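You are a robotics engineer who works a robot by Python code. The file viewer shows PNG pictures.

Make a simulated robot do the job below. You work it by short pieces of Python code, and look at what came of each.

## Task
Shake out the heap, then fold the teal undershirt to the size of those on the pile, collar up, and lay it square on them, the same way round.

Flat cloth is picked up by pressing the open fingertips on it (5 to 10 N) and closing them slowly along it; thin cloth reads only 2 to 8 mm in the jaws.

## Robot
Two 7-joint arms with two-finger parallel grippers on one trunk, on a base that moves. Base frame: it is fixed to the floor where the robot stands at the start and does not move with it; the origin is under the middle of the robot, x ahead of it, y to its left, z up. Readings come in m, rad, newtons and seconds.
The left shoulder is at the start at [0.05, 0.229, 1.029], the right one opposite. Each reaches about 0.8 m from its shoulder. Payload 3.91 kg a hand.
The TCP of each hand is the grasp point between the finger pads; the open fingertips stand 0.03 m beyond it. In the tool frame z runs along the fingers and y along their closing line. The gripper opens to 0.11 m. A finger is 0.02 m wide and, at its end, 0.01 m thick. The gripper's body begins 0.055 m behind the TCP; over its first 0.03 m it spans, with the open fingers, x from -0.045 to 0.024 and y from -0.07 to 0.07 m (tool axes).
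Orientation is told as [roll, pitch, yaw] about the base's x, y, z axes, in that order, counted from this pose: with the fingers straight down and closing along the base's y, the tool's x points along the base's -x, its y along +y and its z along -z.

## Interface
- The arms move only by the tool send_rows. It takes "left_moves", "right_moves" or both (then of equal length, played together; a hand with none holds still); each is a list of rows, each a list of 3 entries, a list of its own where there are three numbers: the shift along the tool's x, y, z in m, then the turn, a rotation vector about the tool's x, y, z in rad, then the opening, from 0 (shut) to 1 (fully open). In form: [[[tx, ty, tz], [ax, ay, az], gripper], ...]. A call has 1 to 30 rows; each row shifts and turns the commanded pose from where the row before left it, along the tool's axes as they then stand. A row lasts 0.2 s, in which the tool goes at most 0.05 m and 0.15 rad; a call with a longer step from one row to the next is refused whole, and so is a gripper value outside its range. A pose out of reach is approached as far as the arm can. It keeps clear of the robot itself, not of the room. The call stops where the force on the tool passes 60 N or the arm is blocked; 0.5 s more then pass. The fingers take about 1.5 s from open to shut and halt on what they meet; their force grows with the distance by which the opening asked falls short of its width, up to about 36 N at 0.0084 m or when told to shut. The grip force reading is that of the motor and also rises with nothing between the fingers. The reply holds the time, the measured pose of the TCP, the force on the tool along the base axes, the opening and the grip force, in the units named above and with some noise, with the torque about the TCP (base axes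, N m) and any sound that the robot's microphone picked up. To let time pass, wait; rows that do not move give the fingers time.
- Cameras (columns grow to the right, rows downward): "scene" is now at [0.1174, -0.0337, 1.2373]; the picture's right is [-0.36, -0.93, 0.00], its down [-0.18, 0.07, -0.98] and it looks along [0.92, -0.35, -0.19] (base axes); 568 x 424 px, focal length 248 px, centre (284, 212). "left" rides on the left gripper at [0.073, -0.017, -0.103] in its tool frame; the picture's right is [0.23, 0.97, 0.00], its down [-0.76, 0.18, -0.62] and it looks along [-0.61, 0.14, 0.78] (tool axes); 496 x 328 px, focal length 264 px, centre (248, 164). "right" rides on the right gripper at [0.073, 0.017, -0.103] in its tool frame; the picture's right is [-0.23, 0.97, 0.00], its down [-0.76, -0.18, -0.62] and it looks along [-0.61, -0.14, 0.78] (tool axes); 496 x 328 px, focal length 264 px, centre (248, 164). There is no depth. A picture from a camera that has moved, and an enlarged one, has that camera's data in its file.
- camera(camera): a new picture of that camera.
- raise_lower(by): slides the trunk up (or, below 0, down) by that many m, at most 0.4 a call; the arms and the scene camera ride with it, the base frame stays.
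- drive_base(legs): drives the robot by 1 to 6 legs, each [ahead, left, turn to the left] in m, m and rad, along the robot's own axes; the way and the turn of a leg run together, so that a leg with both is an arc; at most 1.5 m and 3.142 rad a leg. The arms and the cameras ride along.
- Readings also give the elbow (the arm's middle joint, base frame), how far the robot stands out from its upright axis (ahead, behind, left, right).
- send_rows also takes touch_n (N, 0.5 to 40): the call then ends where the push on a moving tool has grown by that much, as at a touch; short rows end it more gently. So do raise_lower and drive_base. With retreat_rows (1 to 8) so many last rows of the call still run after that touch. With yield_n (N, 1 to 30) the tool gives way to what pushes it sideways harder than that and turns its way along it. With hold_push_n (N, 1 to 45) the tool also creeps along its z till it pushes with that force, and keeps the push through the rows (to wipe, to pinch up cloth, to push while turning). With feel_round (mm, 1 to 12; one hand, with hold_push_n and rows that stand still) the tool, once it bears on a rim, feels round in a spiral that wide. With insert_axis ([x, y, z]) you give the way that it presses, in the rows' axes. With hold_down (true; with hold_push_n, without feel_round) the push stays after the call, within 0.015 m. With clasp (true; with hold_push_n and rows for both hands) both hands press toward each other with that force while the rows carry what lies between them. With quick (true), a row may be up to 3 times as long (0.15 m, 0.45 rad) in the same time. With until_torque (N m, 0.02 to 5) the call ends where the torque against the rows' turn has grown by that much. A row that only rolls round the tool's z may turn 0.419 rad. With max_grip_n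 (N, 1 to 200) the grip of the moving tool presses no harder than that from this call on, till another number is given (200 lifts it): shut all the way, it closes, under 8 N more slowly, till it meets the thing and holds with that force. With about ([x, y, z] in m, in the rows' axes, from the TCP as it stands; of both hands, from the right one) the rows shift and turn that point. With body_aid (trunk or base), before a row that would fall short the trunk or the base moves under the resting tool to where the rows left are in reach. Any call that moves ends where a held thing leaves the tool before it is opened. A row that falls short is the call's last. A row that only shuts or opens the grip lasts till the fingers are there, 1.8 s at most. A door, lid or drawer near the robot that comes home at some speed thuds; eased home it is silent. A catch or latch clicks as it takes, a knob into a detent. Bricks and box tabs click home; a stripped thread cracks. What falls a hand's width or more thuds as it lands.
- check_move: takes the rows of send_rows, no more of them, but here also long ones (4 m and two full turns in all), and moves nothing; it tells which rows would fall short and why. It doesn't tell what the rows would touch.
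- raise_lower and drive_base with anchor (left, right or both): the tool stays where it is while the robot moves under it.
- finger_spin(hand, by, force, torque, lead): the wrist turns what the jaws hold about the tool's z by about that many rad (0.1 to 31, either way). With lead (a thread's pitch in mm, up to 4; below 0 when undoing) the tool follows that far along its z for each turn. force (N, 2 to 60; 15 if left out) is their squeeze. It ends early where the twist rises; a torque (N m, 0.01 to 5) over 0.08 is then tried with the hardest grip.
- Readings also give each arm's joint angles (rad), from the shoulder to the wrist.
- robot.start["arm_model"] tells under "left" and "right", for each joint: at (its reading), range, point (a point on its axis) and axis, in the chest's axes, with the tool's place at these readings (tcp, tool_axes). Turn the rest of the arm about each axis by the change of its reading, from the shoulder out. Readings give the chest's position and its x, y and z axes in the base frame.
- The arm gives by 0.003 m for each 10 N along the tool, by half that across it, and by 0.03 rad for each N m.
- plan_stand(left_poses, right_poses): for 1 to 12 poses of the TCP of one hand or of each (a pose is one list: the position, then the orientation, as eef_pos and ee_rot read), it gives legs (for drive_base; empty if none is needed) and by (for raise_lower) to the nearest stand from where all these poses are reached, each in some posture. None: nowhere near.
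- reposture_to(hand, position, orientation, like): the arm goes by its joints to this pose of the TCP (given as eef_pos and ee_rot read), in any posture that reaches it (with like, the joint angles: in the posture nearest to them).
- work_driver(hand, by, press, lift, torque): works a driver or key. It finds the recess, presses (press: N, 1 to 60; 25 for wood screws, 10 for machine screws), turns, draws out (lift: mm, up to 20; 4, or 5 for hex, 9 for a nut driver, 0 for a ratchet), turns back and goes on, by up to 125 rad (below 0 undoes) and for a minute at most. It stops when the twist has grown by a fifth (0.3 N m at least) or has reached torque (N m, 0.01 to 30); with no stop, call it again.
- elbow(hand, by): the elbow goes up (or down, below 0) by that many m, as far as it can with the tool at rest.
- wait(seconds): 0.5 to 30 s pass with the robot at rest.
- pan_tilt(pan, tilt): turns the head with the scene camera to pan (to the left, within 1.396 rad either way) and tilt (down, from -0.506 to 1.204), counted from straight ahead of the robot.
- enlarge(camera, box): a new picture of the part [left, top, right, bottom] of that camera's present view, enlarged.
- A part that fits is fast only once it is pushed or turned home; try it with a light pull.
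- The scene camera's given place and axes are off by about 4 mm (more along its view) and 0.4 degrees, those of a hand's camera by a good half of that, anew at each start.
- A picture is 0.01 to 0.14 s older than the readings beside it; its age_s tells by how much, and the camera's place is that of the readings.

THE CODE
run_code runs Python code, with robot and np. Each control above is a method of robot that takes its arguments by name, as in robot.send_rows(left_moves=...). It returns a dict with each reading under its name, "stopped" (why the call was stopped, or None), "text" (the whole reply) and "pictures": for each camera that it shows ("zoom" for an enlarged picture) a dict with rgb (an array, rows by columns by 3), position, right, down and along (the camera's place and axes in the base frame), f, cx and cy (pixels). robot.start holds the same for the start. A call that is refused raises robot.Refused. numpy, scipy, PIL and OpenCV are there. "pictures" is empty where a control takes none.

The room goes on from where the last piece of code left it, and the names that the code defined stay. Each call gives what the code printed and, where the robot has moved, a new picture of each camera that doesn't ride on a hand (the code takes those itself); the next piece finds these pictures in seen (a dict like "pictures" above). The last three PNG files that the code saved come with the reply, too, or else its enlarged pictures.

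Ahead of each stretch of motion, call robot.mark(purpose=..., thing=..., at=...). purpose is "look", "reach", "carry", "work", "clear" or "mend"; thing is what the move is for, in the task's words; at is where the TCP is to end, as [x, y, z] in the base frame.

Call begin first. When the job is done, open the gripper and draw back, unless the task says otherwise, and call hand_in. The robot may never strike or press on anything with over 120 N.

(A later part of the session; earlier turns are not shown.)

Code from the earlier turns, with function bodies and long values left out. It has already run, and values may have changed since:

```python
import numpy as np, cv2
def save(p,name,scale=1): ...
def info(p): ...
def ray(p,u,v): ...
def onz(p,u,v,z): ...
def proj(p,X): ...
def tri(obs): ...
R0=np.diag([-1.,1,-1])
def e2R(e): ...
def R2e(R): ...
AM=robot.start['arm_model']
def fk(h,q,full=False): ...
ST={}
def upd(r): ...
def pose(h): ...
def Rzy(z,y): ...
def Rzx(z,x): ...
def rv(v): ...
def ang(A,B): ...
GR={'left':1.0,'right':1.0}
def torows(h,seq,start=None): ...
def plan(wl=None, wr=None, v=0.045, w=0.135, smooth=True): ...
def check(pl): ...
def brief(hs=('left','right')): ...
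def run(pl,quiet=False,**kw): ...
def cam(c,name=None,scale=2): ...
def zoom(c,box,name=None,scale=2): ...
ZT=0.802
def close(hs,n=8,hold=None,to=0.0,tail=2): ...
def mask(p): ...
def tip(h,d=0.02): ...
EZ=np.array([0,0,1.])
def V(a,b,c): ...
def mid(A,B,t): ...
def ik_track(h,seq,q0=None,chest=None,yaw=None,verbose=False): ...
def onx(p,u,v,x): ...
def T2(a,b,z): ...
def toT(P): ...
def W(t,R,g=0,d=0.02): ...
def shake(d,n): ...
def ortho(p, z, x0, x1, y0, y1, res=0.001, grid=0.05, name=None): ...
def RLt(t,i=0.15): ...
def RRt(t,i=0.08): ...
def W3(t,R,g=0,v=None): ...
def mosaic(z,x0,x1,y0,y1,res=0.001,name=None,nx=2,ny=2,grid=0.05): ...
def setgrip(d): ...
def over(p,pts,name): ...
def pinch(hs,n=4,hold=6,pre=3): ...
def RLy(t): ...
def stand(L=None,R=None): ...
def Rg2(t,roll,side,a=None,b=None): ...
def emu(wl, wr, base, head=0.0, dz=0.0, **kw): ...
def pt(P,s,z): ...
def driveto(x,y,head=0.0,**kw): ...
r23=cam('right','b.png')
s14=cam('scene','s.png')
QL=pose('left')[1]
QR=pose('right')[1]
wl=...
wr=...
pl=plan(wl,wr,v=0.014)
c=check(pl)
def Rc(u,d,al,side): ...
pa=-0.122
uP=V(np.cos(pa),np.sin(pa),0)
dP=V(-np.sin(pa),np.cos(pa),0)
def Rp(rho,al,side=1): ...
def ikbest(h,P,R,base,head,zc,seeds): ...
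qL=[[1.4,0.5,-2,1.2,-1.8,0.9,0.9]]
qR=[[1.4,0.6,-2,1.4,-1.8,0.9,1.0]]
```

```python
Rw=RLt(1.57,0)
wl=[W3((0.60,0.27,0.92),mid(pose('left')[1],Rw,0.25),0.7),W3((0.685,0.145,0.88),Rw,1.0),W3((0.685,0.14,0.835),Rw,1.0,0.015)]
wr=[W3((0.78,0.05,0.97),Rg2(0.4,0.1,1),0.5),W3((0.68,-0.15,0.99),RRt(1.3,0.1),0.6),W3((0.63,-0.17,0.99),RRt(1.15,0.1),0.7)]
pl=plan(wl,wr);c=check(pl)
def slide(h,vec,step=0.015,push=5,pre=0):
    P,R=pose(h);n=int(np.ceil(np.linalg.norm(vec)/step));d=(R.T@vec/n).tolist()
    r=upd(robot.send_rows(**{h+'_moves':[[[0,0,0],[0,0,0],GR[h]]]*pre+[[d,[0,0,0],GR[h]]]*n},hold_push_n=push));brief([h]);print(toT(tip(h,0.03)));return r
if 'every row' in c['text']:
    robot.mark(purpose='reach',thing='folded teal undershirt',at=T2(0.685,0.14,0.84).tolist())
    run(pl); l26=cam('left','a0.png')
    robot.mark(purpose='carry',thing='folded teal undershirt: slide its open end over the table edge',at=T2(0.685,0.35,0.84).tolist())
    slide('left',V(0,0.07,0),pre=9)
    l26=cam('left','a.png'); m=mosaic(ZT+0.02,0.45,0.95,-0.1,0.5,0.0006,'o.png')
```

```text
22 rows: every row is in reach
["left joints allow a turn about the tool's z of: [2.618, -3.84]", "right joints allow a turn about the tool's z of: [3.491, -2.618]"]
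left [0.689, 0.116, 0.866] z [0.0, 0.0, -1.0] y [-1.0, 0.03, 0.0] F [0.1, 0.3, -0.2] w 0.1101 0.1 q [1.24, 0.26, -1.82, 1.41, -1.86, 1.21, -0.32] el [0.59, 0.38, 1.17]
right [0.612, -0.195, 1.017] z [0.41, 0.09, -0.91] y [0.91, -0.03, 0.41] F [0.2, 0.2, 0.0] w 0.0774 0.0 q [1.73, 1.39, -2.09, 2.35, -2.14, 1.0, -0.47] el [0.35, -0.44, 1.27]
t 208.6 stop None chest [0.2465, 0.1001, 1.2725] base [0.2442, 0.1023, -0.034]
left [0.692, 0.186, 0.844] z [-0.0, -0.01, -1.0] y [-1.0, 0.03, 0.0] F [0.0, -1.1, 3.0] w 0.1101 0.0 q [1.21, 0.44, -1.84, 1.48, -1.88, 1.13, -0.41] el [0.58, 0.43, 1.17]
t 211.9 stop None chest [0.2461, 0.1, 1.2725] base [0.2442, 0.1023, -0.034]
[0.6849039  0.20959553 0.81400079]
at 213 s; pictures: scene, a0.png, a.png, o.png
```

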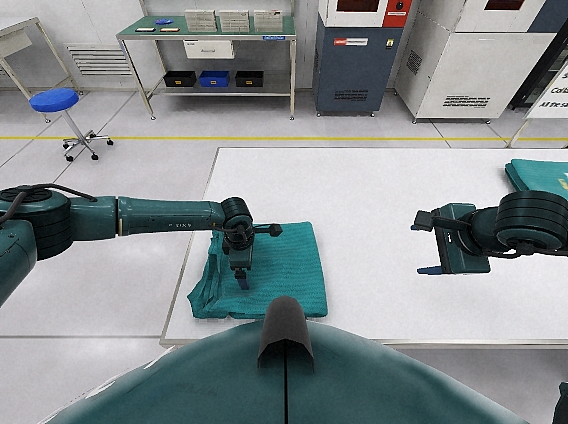

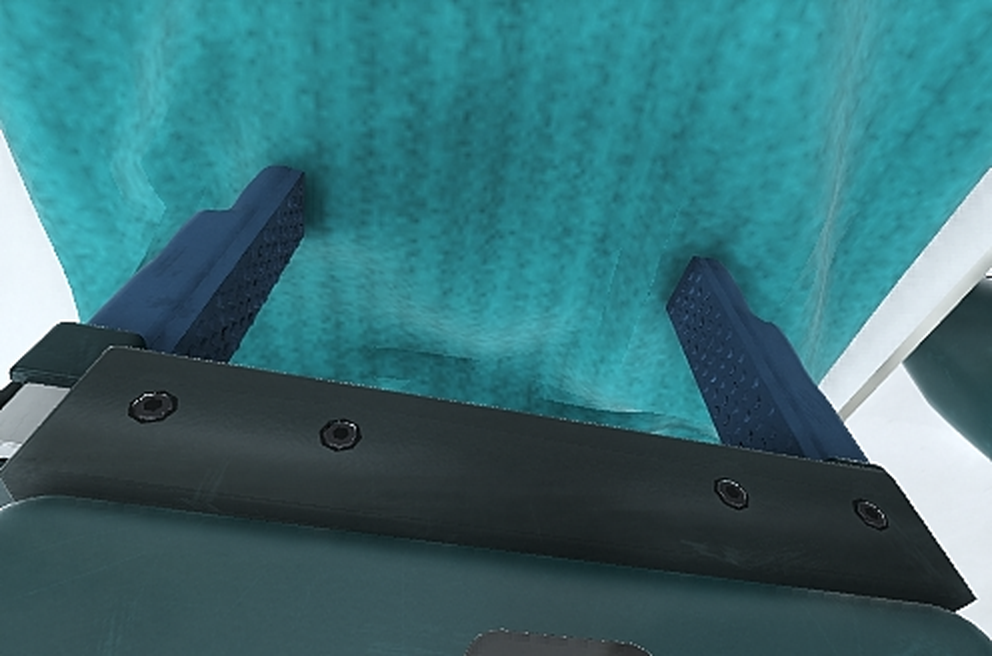

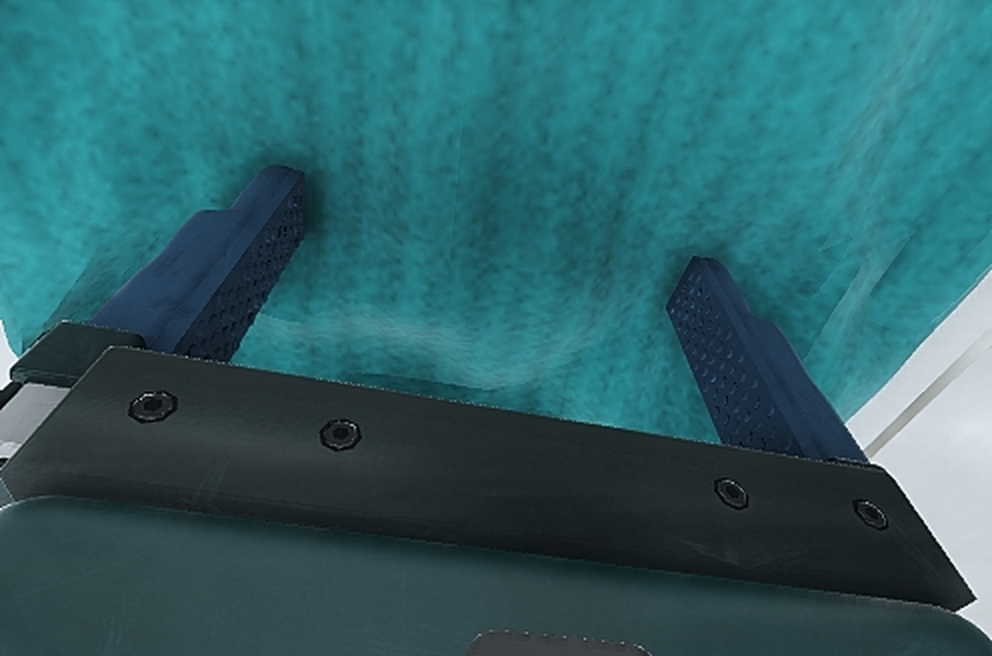

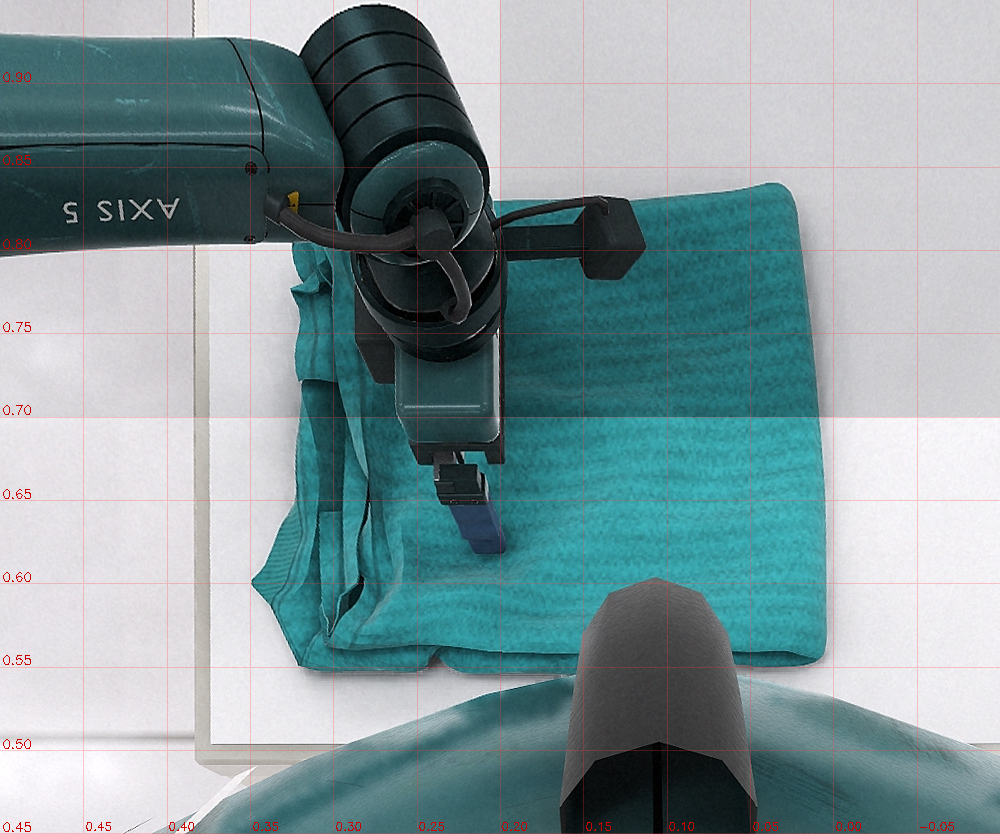

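```python
slide('left',V(0,0.145,0),pre=1)
k8=zoom('scene',[90,205,270,340],'a.png'); l27=cam('left','b.png')
```

```text
left [0.696, 0.33, 0.844] z [-0.0, -0.0, -1.0] y [-1.0, 0.03, 0.0] F [0.3, -1.2, 4.4] w 0.1101 0.1 q [1.22, 0.79, -1.85, 1.57, -1.85, 1.05, -0.68] el [0.53, 0.53, 1.19]
t 215.5 stop None chest [0.246, 0.0999, 1.2725] base [0.2442, 0.1023, -0.034]
[0.68407366 0.35381126 0.81360051]
at 216 s; pictures: scene, a.png, b.png
```

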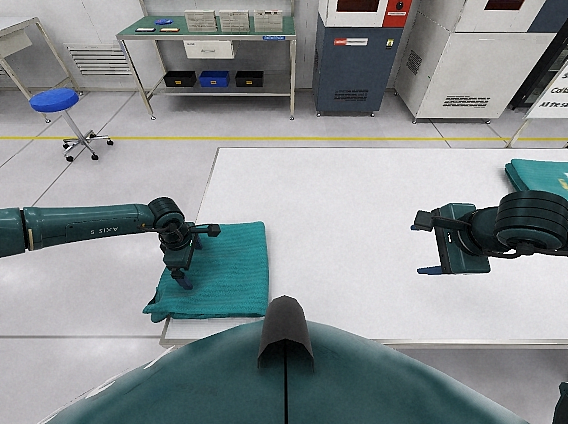

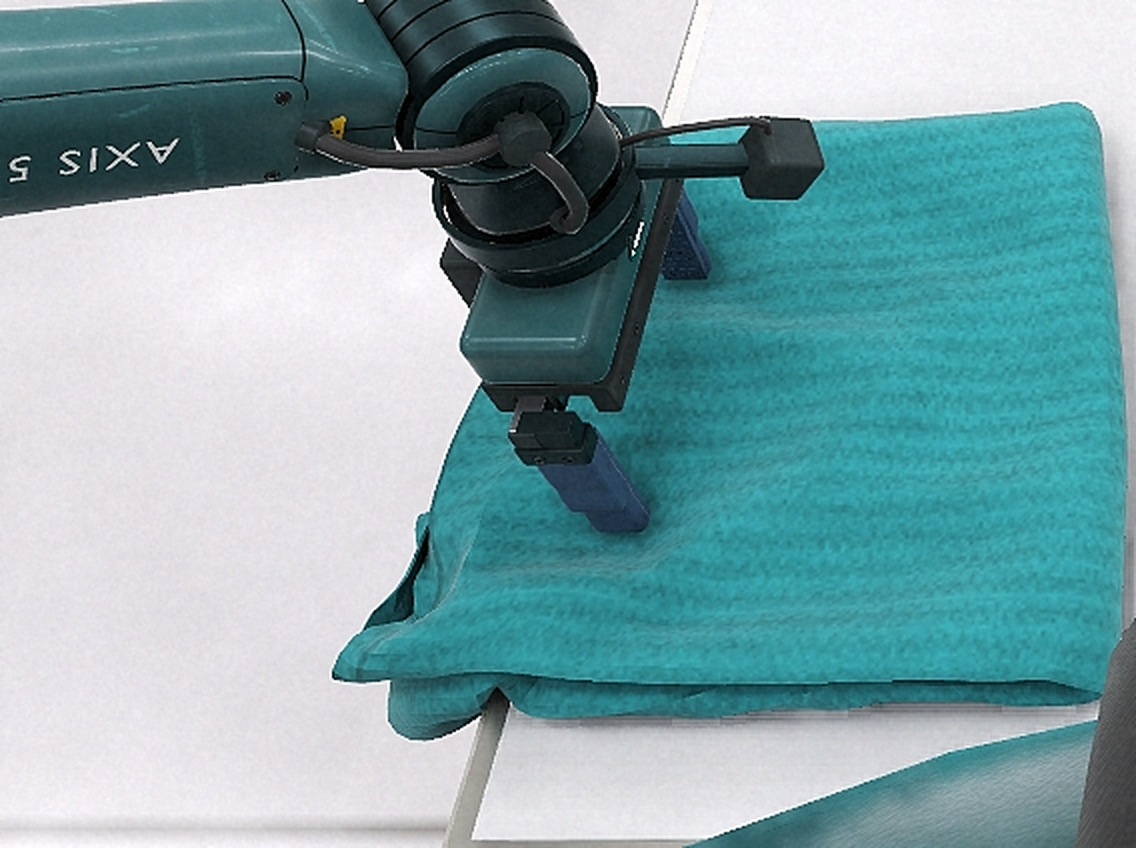

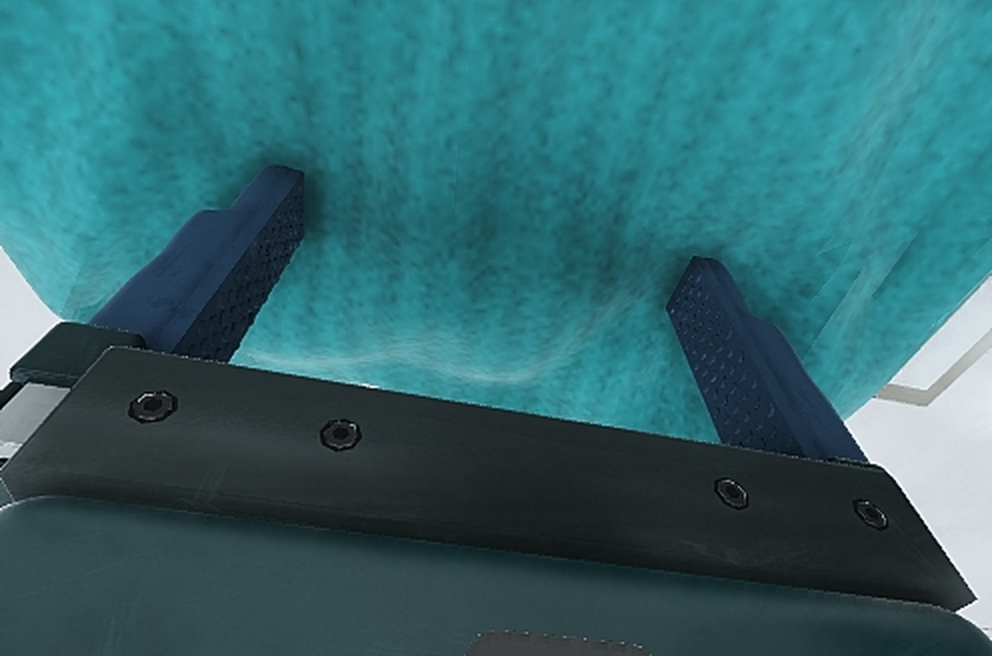

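```python
robot.mark(purpose='mend',thing='tucked collar of the teal undershirt',at=T2(0.685,0.22,0.84).tolist())
slide('left',V(0,-0.135,0),step=0.008,pre=1)
k8=zoom('scene',[140,205,320,340],'a.png'); l27=cam('left','b.png')
```

```text
left [0.692, 0.199, 0.843] z [-0.0, 0.01, -1.0] y [-1.0, 0.03, 0.0] F [-0.1, 2.0, 5.5] w 0.1101 0.1 q [1.19, 0.46, -1.82, 1.49, -1.9, 1.15, -0.43] el [0.57, 0.44, 1.16]
t 220.5 stop None chest [0.2458, 0.1, 1.2725] base [0.2442, 0.1023, -0.034]
[0.68518848 0.22223221 0.81280079]
at 221 s; pictures: scene, a.png, b.png
```

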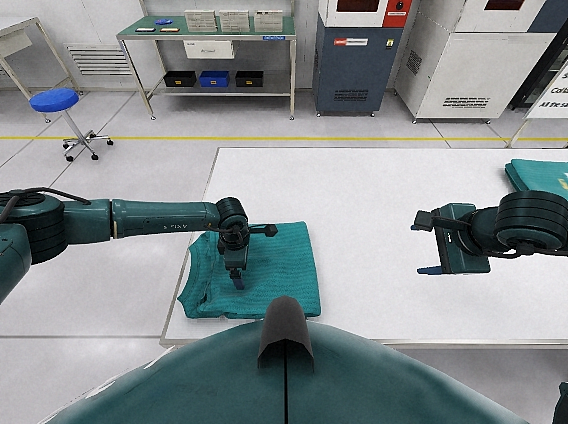

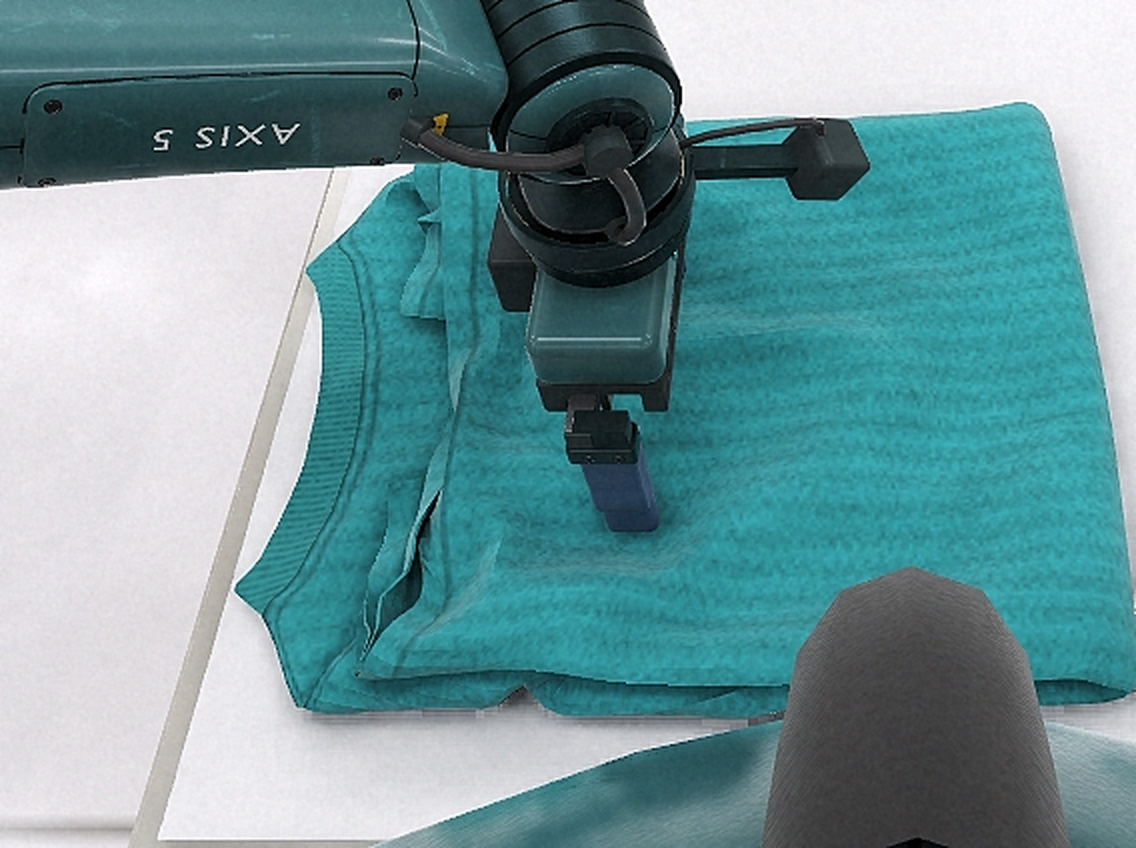

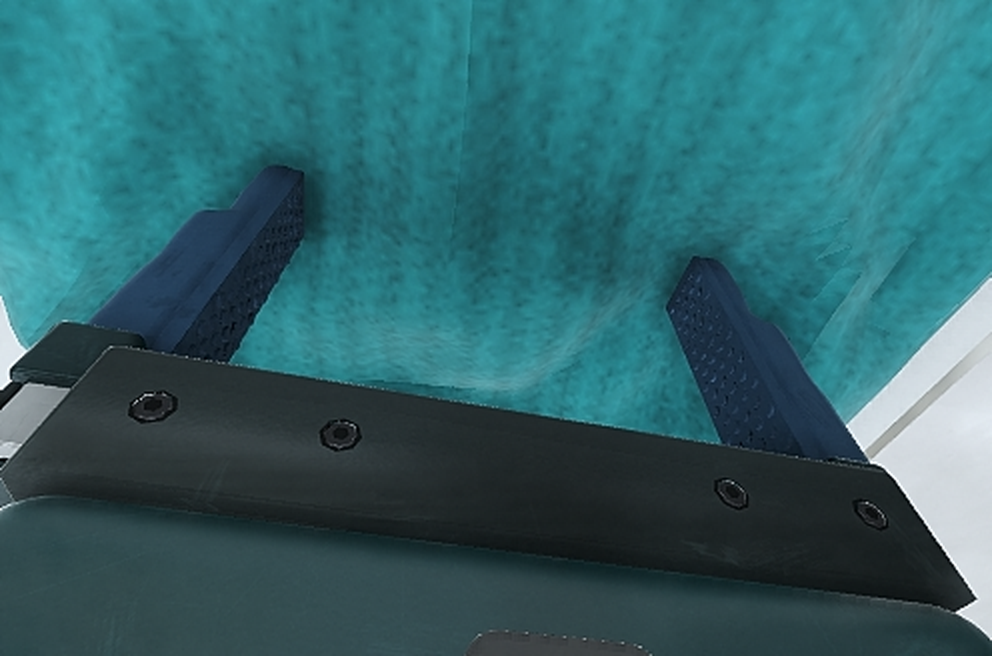

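```python
m=mosaic(ZT+0.012,0.45,0.95,-0.1,0.5,0.0006,'o.png')
for n,(u,v),z in [('collarA',(236,590),0.807),('collarB',(308,268),0.807),('cornerA',(302,708),0.807),('shB',(390,185),0.81),('hem near',(360,677),0.825),('hem mid',(450,420),0.83),('hem far',(440,180),0.835),('fold far',(1035,108),0.815),('fold near',(1135,660),0.815),('edge1',(133,840),0.802),('edge2',(332,170),0.802)]:
    print(n,toT(onz(k8,u/2,v/2,z)).round(3))
```

```text
collarA [0.6   0.378 0.807]
collarB [0.753 0.388 0.807]
cornerA [0.554 0.34  0.807]
shB [0.799 0.359 0.81 ]
hem near [0.56  0.314 0.825]
hem mid [0.663 0.3   0.83 ]
hem far [0.783 0.327 0.835]
fold far [0.843 0.045 0.815]
fold near [0.57  0.021 0.815]
edge1 [0.509 0.392 0.802]
edge2 [0.814 0.393 0.802]
at 221 s; pictures: o.png
```

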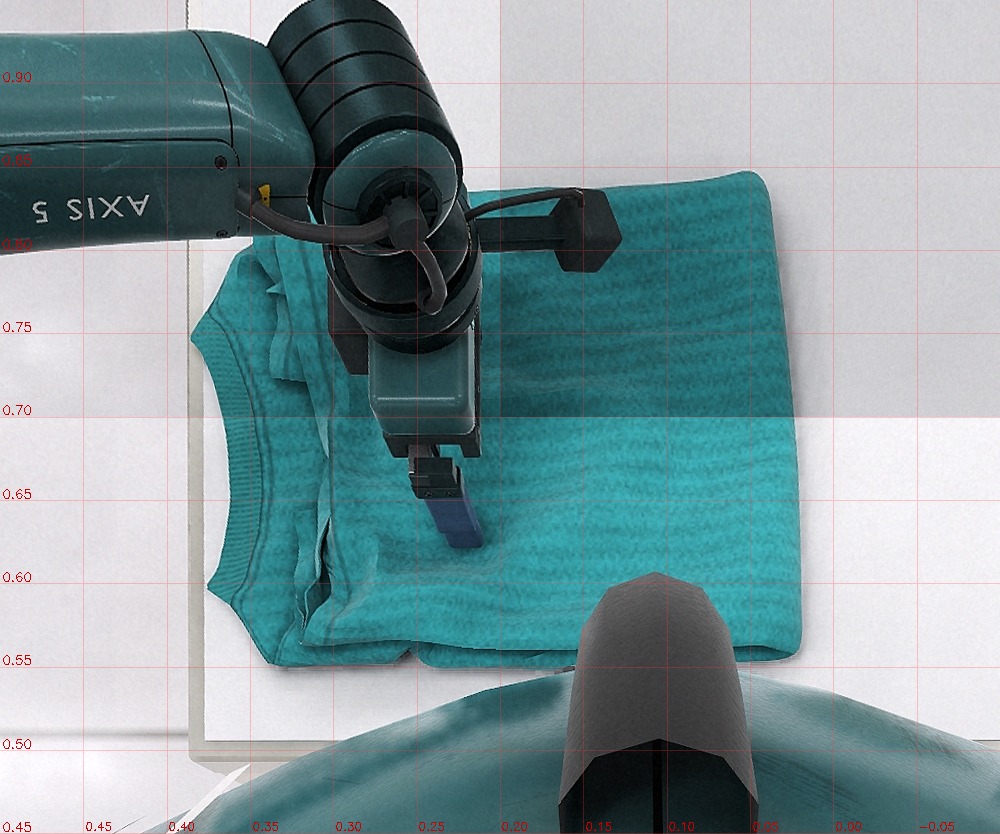

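```python
robot.mark(purpose='carry',thing='folded teal undershirt: slide its open end over the table edge',at=T2(0.685,0.295,0.84).tolist())
slide('left',V(0,0.075,0),step=0.0125,pre=1)
robot.mark(purpose='clear',thing='folded teal undershirt',at=T2(0.66,0.45,0.98).tolist())
t0=toT(tip('left',0.03))
pl=plan([W3((t0[0],t0[1],0.842),Rw,1.0,0.015),W3((0.675,0.335,0.836),Rw,1.0,0.015),W3((0.67,0.37,0.829),Rw,1.0,0.012),W3((0.67,0.415,0.827),Rw,1.0,0.012),W3((0.665,0.44,0.86),Rw,1.0,0.025),W3((0.66,0.47,0.97),Rzx(V(0.2,-0.1,-1),V(0.7,-0.7,0)),0.7)]);c=check(pl)
run(pl)
m=mosaic(ZT+0.012,0.45,0.95,-0.05,0.55,0.0006,'o.png')
upd(robot.pan_tilt(pan=1.2,tilt=0.7)); sL=cam('scene','s.png')
```

```text
left [0.695, 0.271, 0.843] z [-0.0, -0.0, -1.0] y [-1.0, 0.03, 0.0] F [0.4, -1.7, 5.7] w 0.1101 0.0 q [1.2, 0.66, -1.82, 1.56, -1.89, 1.1, -0.55] el [0.55, 0.49, 1.17]
t 222.4 stop None chest [0.2458, 0.0999, 1.2725] base [0.2442, 0.1023, -0.034]
[0.68491634 0.29466492 0.81290019]
21 rows: every row is in reach
["left joints allow a turn about the tool's z of: [2.793, -3.142]"]
left [0.669, 0.451, 0.998] z [0.19, -0.1, -0.98] y [-0.73, -0.68, -0.07] F [0.3, 0.2, -0.5] w 0.0771 0.0 q [1.4, 1.4, -1.67, 1.98, -1.75, 1.11, -0.18] el [0.39, 0.63, 1.26]
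t 227.3 stop None chest [0.2466, 0.1, 1.2724] base [0.2442, 0.1023, -0.034]
at 229 s; pictures: scene, o.png, s.png
```

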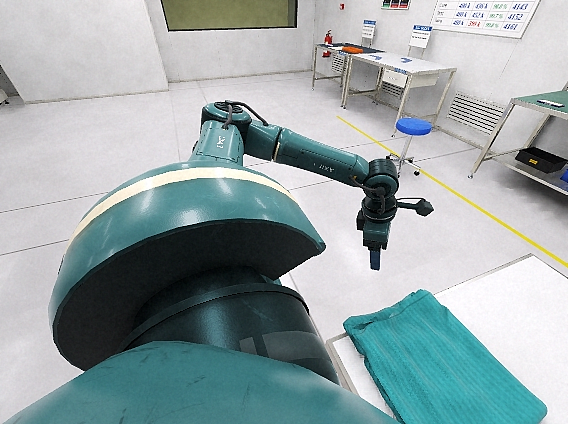

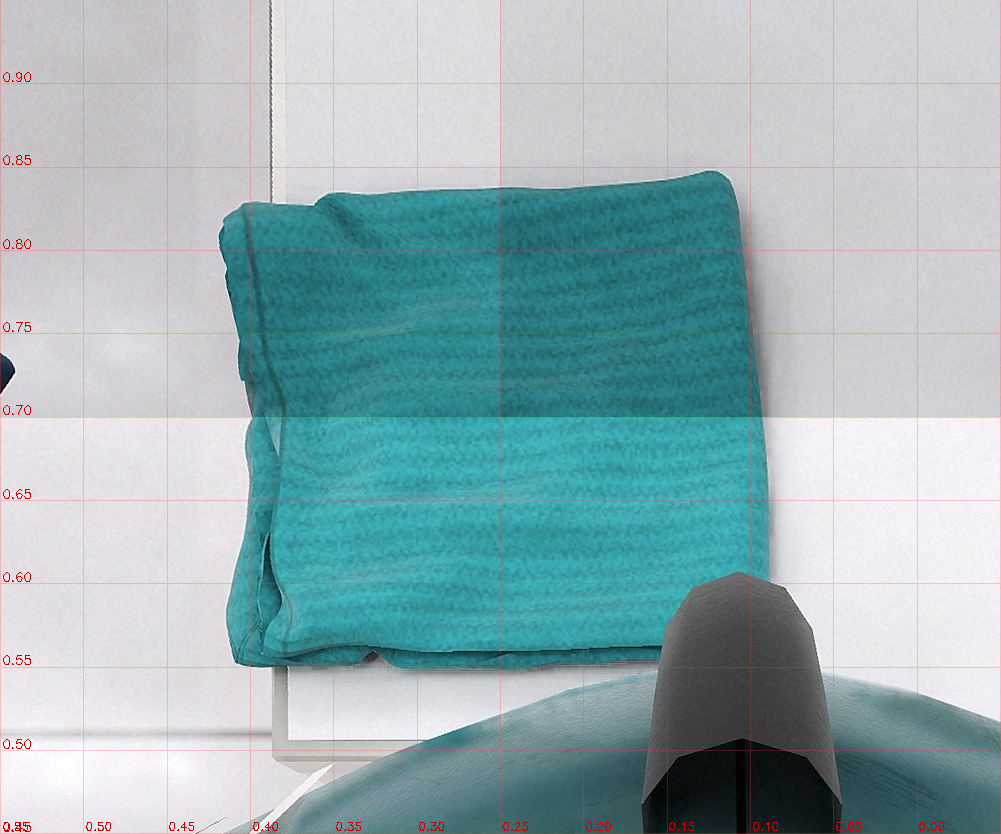

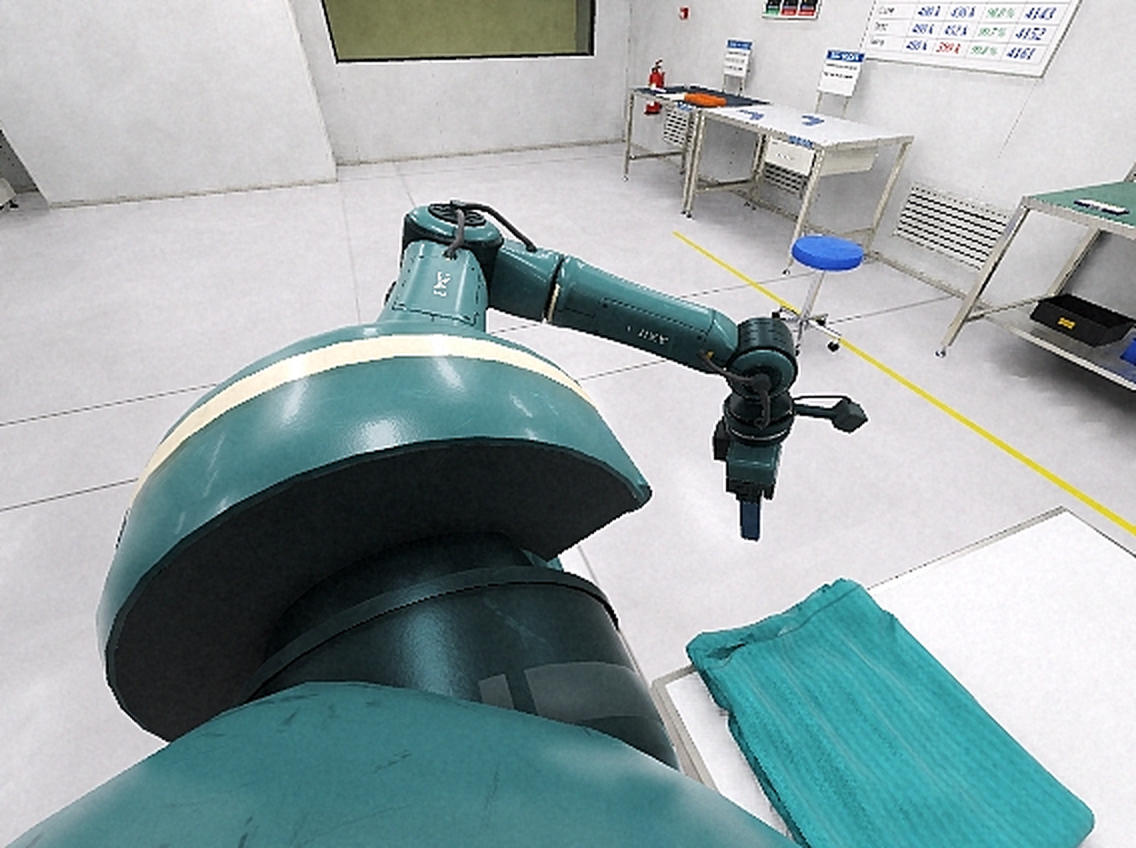

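```python
uL=V(0.997,0.072,0);dL=V(0.072,-0.997,0)
def Rk(pitch,al,side,u=None,d=None):
    u=uL if u is None else u;d=dL if d is None else d
    return Rc(u,d*np.cos(pitch)-EZ*np.sin(pitch),al,side)
rngL=np.array(AM['left']['range'])
def sols(h,P,R,base,head,zc,n=14,seed=0):
    rs=np.random.RandomState(seed);out=[]
    for fam in (1,-1):
        for q3 in (-2.0,-1.4,-0.8):
          for q7 in (-1.8,0,1.8):
            q0=[1.2,0.7,q3,1.6,-2.0 if fam>0 else 0.6,0.8*fam,q7]
            o=ik_track(h,[(P,R,0)]*2,q0=q0,chest=T2(base[0],base[1],zc),yaw=head-0.034)[-1]
            if o[1]<0.002 and o[2]<0.01 and not any(np.abs(o[0]-x).max()<0.5 for x in out): out.append(o[0])
    return out
for base,head,zc in [((0.3,0.9),-0.95,1.2),((0.3,0.9),-0.95,1.0)]:
    print(base,head,zc)
    for h,t,side in [('left',(0.795,0.375,0.85),1),('right',(0.595,0.355,0.85),1),('right',(0.595,0.355,0.85),-1)]:
        A=W3(t,Rk(0.27,0.5,side));print(' ',h,side)
        for q in sols(h,A[0],A[1],base,head,zc): print('     ',q.round(2),'elbow',fk(h,q,True)[2][3].round(2))
```

```text
(0.3, 0.9) -0.95 1.2
  left 1
      [ 0.83  0.24 -1.24  0.99 -0.65 -0.68  0.03] elbow [ 0.28  0.28 -0.2 ]
      [ 1.2   0.22 -2.02  0.99 -0.31 -0.85  0.51] elbow [ 0.33  0.28 -0.12]
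      [ 0.6   0.08 -0.68  0.99 -0.85 -0.48 -0.35] elbow [ 0.24  0.24 -0.25]
  right 1
      [ 1.37  0.16 -2.36  1.43 -0.06 -1.31 -2.2 ] elbow [ 0.35 -0.26 -0.07]
      [ 0.32  0.11 -0.69  1.43 -0.89 -0.74  2.95] elbow [ 0.16 -0.25 -0.29]
      [ 0.33  0.13 -0.73  1.43  2.26  0.76 -0.17] elbow [ 0.16 -0.26 -0.29]
      [ 1.03  0.35 -1.81  1.43 -0.4  -1.22 -2.61] elbow [ 0.3  -0.32 -0.16]
      [ 0.12 -0.35 -0.1   1.43 -0.93 -0.31  2.32] elbow [ 0.11 -0.12 -0.29]
  right -1
      [ 0.55  0.3  -1.1   1.43 -0.73 -0.97  0.09] elbow [ 0.22 -0.3  -0.25]
      [ 0.26  0.03 -0.58  1.43 -0.93 -0.66 -0.28] elbow [ 0.15 -0.23 -0.3 ]
      [ 1.12  0.32 -1.95  1.43 -0.32 -1.25  0.63] elbow [ 0.32 -0.31 -0.14]
      [ 1.45  0.07 -2.52  1.43  0.04 -1.31  1.07] elbow [ 0.36 -0.24 -0.05]
(0.3, 0.9) -0.95 1.0
  left 1
      [ 1.34  0.46 -1.54  1.48  0.02 -0.98 -0.17] elbow [ 0.33  0.35 -0.07]
      [ 1.95  0.16 -2.52  1.48  0.26 -0.88  0.66] elbow [0.34 0.27 0.1 ]
      [ 0.93  0.32 -0.92  1.48 -0.15 -0.96 -0.68] elbow [ 0.3   0.31 -0.17]
  right 1
      [ 1.97  0.21 -2.39  1.86 -2.81  1.28  0.87] elbow [ 0.34 -0.28  0.11]
      [ 1.83  0.33 -2.21  1.86  0.24 -1.34 -2.45] elbow [ 0.34 -0.31  0.07]
      [ 0.94  0.43 -1.16  1.86 -0.21 -1.35  2.95] elbow [ 0.29 -0.34 -0.16]
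      [ 0.32 -0.35 -0.26  1.86 -0.55 -0.92  1.9 ] elbow [ 0.16 -0.12 -0.27]
  right -1
      [ 1.97  0.21 -2.39  1.86 -2.81  1.28 -2.27] elbow [ 0.34 -0.28  0.11]
      [ 1.01  0.45 -1.24  1.86 -0.18 -1.36 -0.12] elbow [ 0.3  -0.35 -0.15]
      [ 0.61  0.19 -0.73  1.86 -0.4  -1.23 -0.6 ] elbow [ 0.24 -0.28 -0.24]
      [ 1.46  0.48 -1.76  1.86  0.04 -1.39  0.3 ] elbow [ 0.33 -0.36 -0.03]
      [ 1.96  0.22 -2.37  1.86  0.32 -1.29  0.86] elbow [ 0.34 -0.28  0.1 ]
at 229 s; pictures: none, as the robot has not moved
```

```python
def interp(ws,n=5):
    out=[]
    for a,b in zip(ws[:-1],ws[1:]):
        for t in np.linspace(0,1,n+1)[1:]: out.append((a[0]+(b[0]-a[0])*t,mid(a[1],b[1],t),0))
    return out
def uv_(a): return V(np.cos(a),np.sin(a),0),V(-np.sin(a),np.cos(a),0)
def pair(c,a,rho,al=(0.5,0.5),half=0.1):
    # c: middle of the fingertips; a: direction from near to far grip; rho: roll of the fingers toward +y of that frame
    u,d=uv_(a);C=T2(*c);out=[]
    for s,side,al_ in((1,1,al[0]),(-1,-1,al[1])):
        R=Rc(u,-EZ*np.cos(rho)+d*np.sin(rho),al_,side);out.append((C+u*half*s-R[:,2]*0.03,R,0))
    return out
zc=1.19
seq1=[pair((0.695,0.365,0.85),0.072,-1.3),pair((0.695,0.30,1.0),0.072,-0.9),pair((0.70,0.27,1.17),0.0,-0.5),pair((0.66,0.40,1.2),-0.7,-0.1)]
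q={'left':[1.0,0.25,-1.6,1.0,-0.5,-0.8,0.2],'right':[0.9,0.3,-1.6,1.43,-0.45,-1.1,0.4]}
for i,h in enumerate(('left','right')):
    o=ik_track(h,[seq1[0][i]]+interp([s[i] for s in seq1]),q0=q[h],chest=T2(0.3,0.9,zc),yaw=-0.95-0.034)
    for x in o[::5]: print(h,x[0].round(2),round(x[1],3),round(x[2],2))
    q[h]=o[-1][0]
for base,seq in [((0.345,-0.76),[pair((0.93,-0.80,1.22),pa,0.0),pair((0.98,-0.74,1.19),pa,0.1),pair((0.965,-0.86,1.05),pa,0.2)]),((0.345,-0.95),[pair((0.965,-0.86,1.05),pa,0.2),pair((0.95,-0.99,0.885),pa,0.6)])]:
  for i,h in enumerate(('left','right')):
    o=ik_track(h,[seq[0][i]]*2+interp([s[i] for s in seq]),q0=q[h],chest=T2(base[0],base[1],zc),yaw=-0.3-0.034)
    for x in o[1::5]: print(base,h,x[0].round(2),round(x[1],3),round(x[2],2))
    q[h]=o[-1][0]
```

```text
left [ 1.01  0.27 -1.58  1.02 -0.48 -0.78  0.21] 0.0 0.0
left [ 1.43  0.1  -1.54  0.87  0.56 -0.92 -0.75] 0.0 0.0
left [ 1.77 -0.27 -1.3   0.13  0.96 -1.09 -1.63] 0.035 0.15
left [ 1.89 -0.28 -1.22  0.13  1.12 -1.42 -2.46] 0.009 0.04
right [ 0.9   0.38 -1.6   1.46 -0.48 -1.18  0.38] 0.0 0.0
right [ 1.25  0.54 -1.35  1.62  0.42 -1.12 -0.04] 0.0 0.0
right [ 1.6   0.39 -1.1   1.19  1.07 -1.43 -0.36] 0.0 0.0
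right [ 1.67  0.21 -1.02  1.57  1.14 -1.96  0.89] 0.0 0.0
(0.345, -0.76) left [ 1.84  0.24 -1.24  0.87  1.15 -1.69 -2.4 ] 0.0 0.0
(0.345, -0.76) left [ 1.81  0.28 -1.29  0.74  1.1  -1.61 -2.6 ] 0.0 0.0
(0.345, -0.76) left [ 1.62 -0.08 -1.41  0.46  0.99 -1.42 -2.47] 0.0 0.0
(0.345, -0.76) right [ 1.77 -0.17 -1.03  1.31  1.12 -1.95  1.14] 0.0 0.0
(0.345, -0.76) right [ 1.75 -0.34 -1.07  1.01  1.05 -1.73  1.09] 0.0 0.0
(0.345, -0.76) right [ 1.35  0.15 -1.15  1.62  0.96 -1.59  1.17] 0.0 0.0
(0.345, -0.95) left [ 1.56  0.6  -1.39  1.24  1.02 -1.51 -2.41] 0.0 0.0
(0.345, -0.95) left [ 1.33 -0.13 -1.66  0.41  0.75 -1.38 -2.39] 0.0 0.0
(0.345, -0.95) right [ 1.7  -0.35 -1.55  1.15  1.24 -1.31  1.44] 0.0 0.0
(0.345, -0.95) right [ 1.28  0.26 -1.69  1.63  0.83 -0.74  1.62] 0.0 0.0
at 229 s; pictures: none, as the robot has not moved
```

```python
def legs_to(pts):
    x,y,h=ST['robot x, y, heading'];p=np.array([x,y]);legs=[]
    for (a,b,hd) in pts:
        q=T2(a,b,0)[:2];d=q-p;t=hd-0.034-h
        if abs(t)<0.012: t=0.0
        hm=h+t/2;k=1.0 if abs(t)<1e-6 else (t/2)/np.sin(t/2)
        legs.append([float(k*(d[0]*np.cos(hm)+d[1]*np.sin(hm))),float(k*(-d[0]*np.sin(hm)+d[1]*np.cos(hm))),float(t)]);p=q;h+=t
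    return legs
def drive(pts,**kw):
    L=legs_to(pts);r=upd(robot.drive_base(legs=L,**kw));b=ST['robot x, y, heading']
    print(np.round(L,3).tolist(),'->',toT(np.array([b[0],b[1],0]))[:2].round(3),round(b[2]+0.034,3),r['stopped'],'t',ST['clock']);return r
robot.mark(purpose='reach',thing='open end of the folded teal undershirt',at=T2(0.58,0.38,0.86).tolist())
drive([(0.11,0.33,0.0),(0.29,0.86,-0.95)])
upd(robot.raise_lower(by=-0.08))
upd(robot.pan_tilt(pan=0.0,tilt=0.75)); brief()
s15=cam('scene','s.png')
uv=proj(s15,T2(0.69,0.39,0.8));k9=zoom('scene',[uv[0]-95,uv[1]-85,uv[0]+95,uv[1]+57],'a.png')
```

```text
[[-0.131, 0.219, 0.0], [-0.085, 0.575, -0.95]] -> [0.297 0.855] -0.963 None t 236.7
left [0.852, 0.701, 0.917] z [0.02, -0.22, -0.98] y [-0.98, 0.21, -0.07] F [0.1, 0.0, -0.3] w 0.0771 0.1 q [1.41, 1.4, -1.69, 1.98, -1.74, 1.11, -0.18] el [0.84, 1.03, 1.18]
right [0.291, 0.379, 0.937] z [0.31, -0.28, -0.91] y [0.5, -0.76, 0.41] F [0.2, 0.0, 0.2] w 0.0774 0.1 q [1.75, 1.39, -2.1, 2.35, -2.14, 1.0, -0.47] el [-0.05, 0.45, 1.19]
t 240.1 stop None chest [0.323, 0.8471, 1.1919] base [0.3257, 0.8443, -0.997]
at 240 s; pictures: scene, s.png, a.png
```

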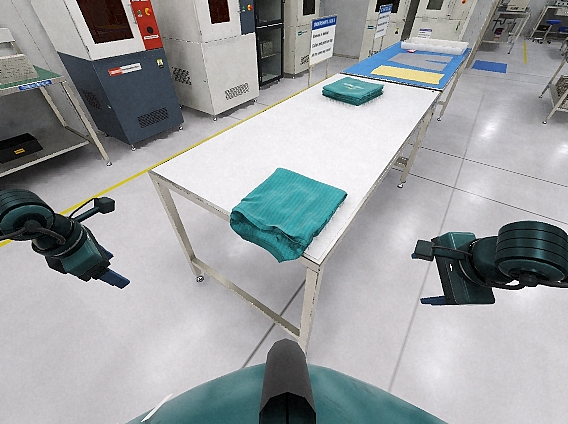

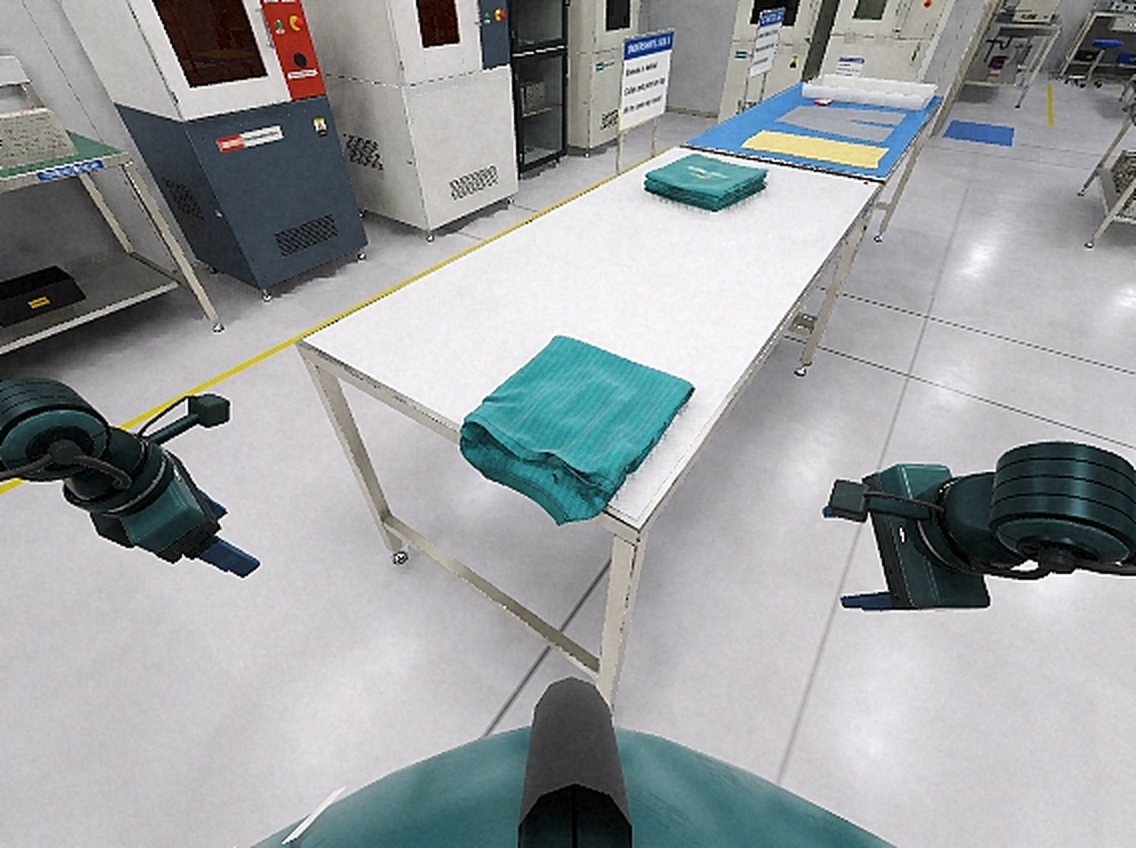

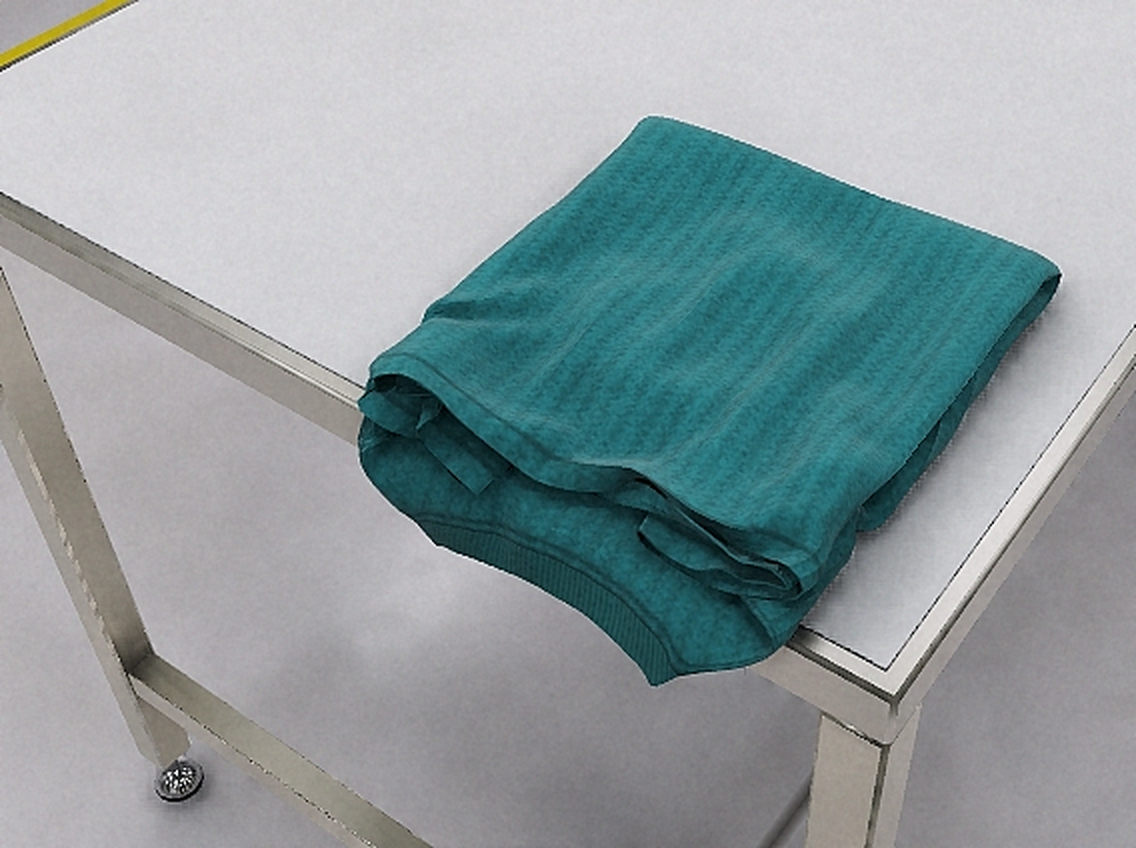

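```python
print('corner',toT(onz(k9,893/2,702/2,ZT)).round(3),'edge',toT(onz(k9,0,192/2,ZT)).round(3),toT(onz(k9,362/2,395/2,ZT)).round(3),toT(onz(k9,780/2,640/2,ZT)).round(3))
A=W3((0.745,0.505,0.80),Rk(0.1,0.45,1));B=W3((0.525,0.495,0.815),Rk(0.15,0.5,-1))
b=ST['robot x, y, heading'];bt=toT(np.array([b[0],b[1],0]))
like={}
for h,X,q0 in(('left',A,[1.0,0.25,-1.6,1.0,-0.5,-0.8,0.2]),('right',B,[0.9,0.3,-1.6,1.43,-0.45,-1.1,0.4])):
    o=ik_track(h,[(X[0],X[1],0)]*3,q0=q0)[-1];print(h,o[0].round(2),o[1],o[2]);like[h]=o[0]
for h,X in(('left',A),('right',B)):
    try:
        upd(robot.reposture_to(hand=h,position=X[0].tolist(),orientation=R2e(X[1]).tolist(),like=like[h].tolist()))
    except robot.Refused as e: print('refused',e)
brief()
l28=cam('left','b.png'); r28=cam('right','c.png'); k10=zoom('scene',[uv[0]-95,uv[1]-70,uv[0]+95,uv[1]+72],'a.png')
```

```text
corner [0.501 0.399 0.802] edge [1.146 0.385 0.802] [0.83  0.39  0.802] [0.56  0.399 0.802]
left [ 0.74  0.66 -1.71  1.54 -0.96 -1.12  0.58] 1.7674112065761486e-11 1.8934923834187857e-10
right [ 0.63  0.27 -1.8   1.66 -0.84 -1.64  0.37] 2.314989811124683e-12 2.3429867620707285e-11
left [0.747, 0.505, 0.803] z [0.47, -0.88, -0.09] y [0.0, -0.1, 0.99] F [0.1, 0.2, -0.3] w 0.0771 0.0 q [0.7, 0.66, -1.65, 1.54, -0.99, -1.09, 0.55] el [0.78, 0.89, 0.99]
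right [0.526, 0.503, 0.819] z [0.51, -0.85, -0.13] y [-0.0, 0.15, -0.99] F [1.1, 0.3, 0.8] w 0.0774 0.2 q [0.64, 0.27, -1.81, 1.66, -0.83, -1.65, 0.38] el [0.2, 0.5, 0.95]
t 247.1 stop None chest [0.3233, 0.8471, 1.1917] base [0.3257, 0.8443, -0.997]
at 247 s; pictures: scene, b.png, c.png, a.png
```

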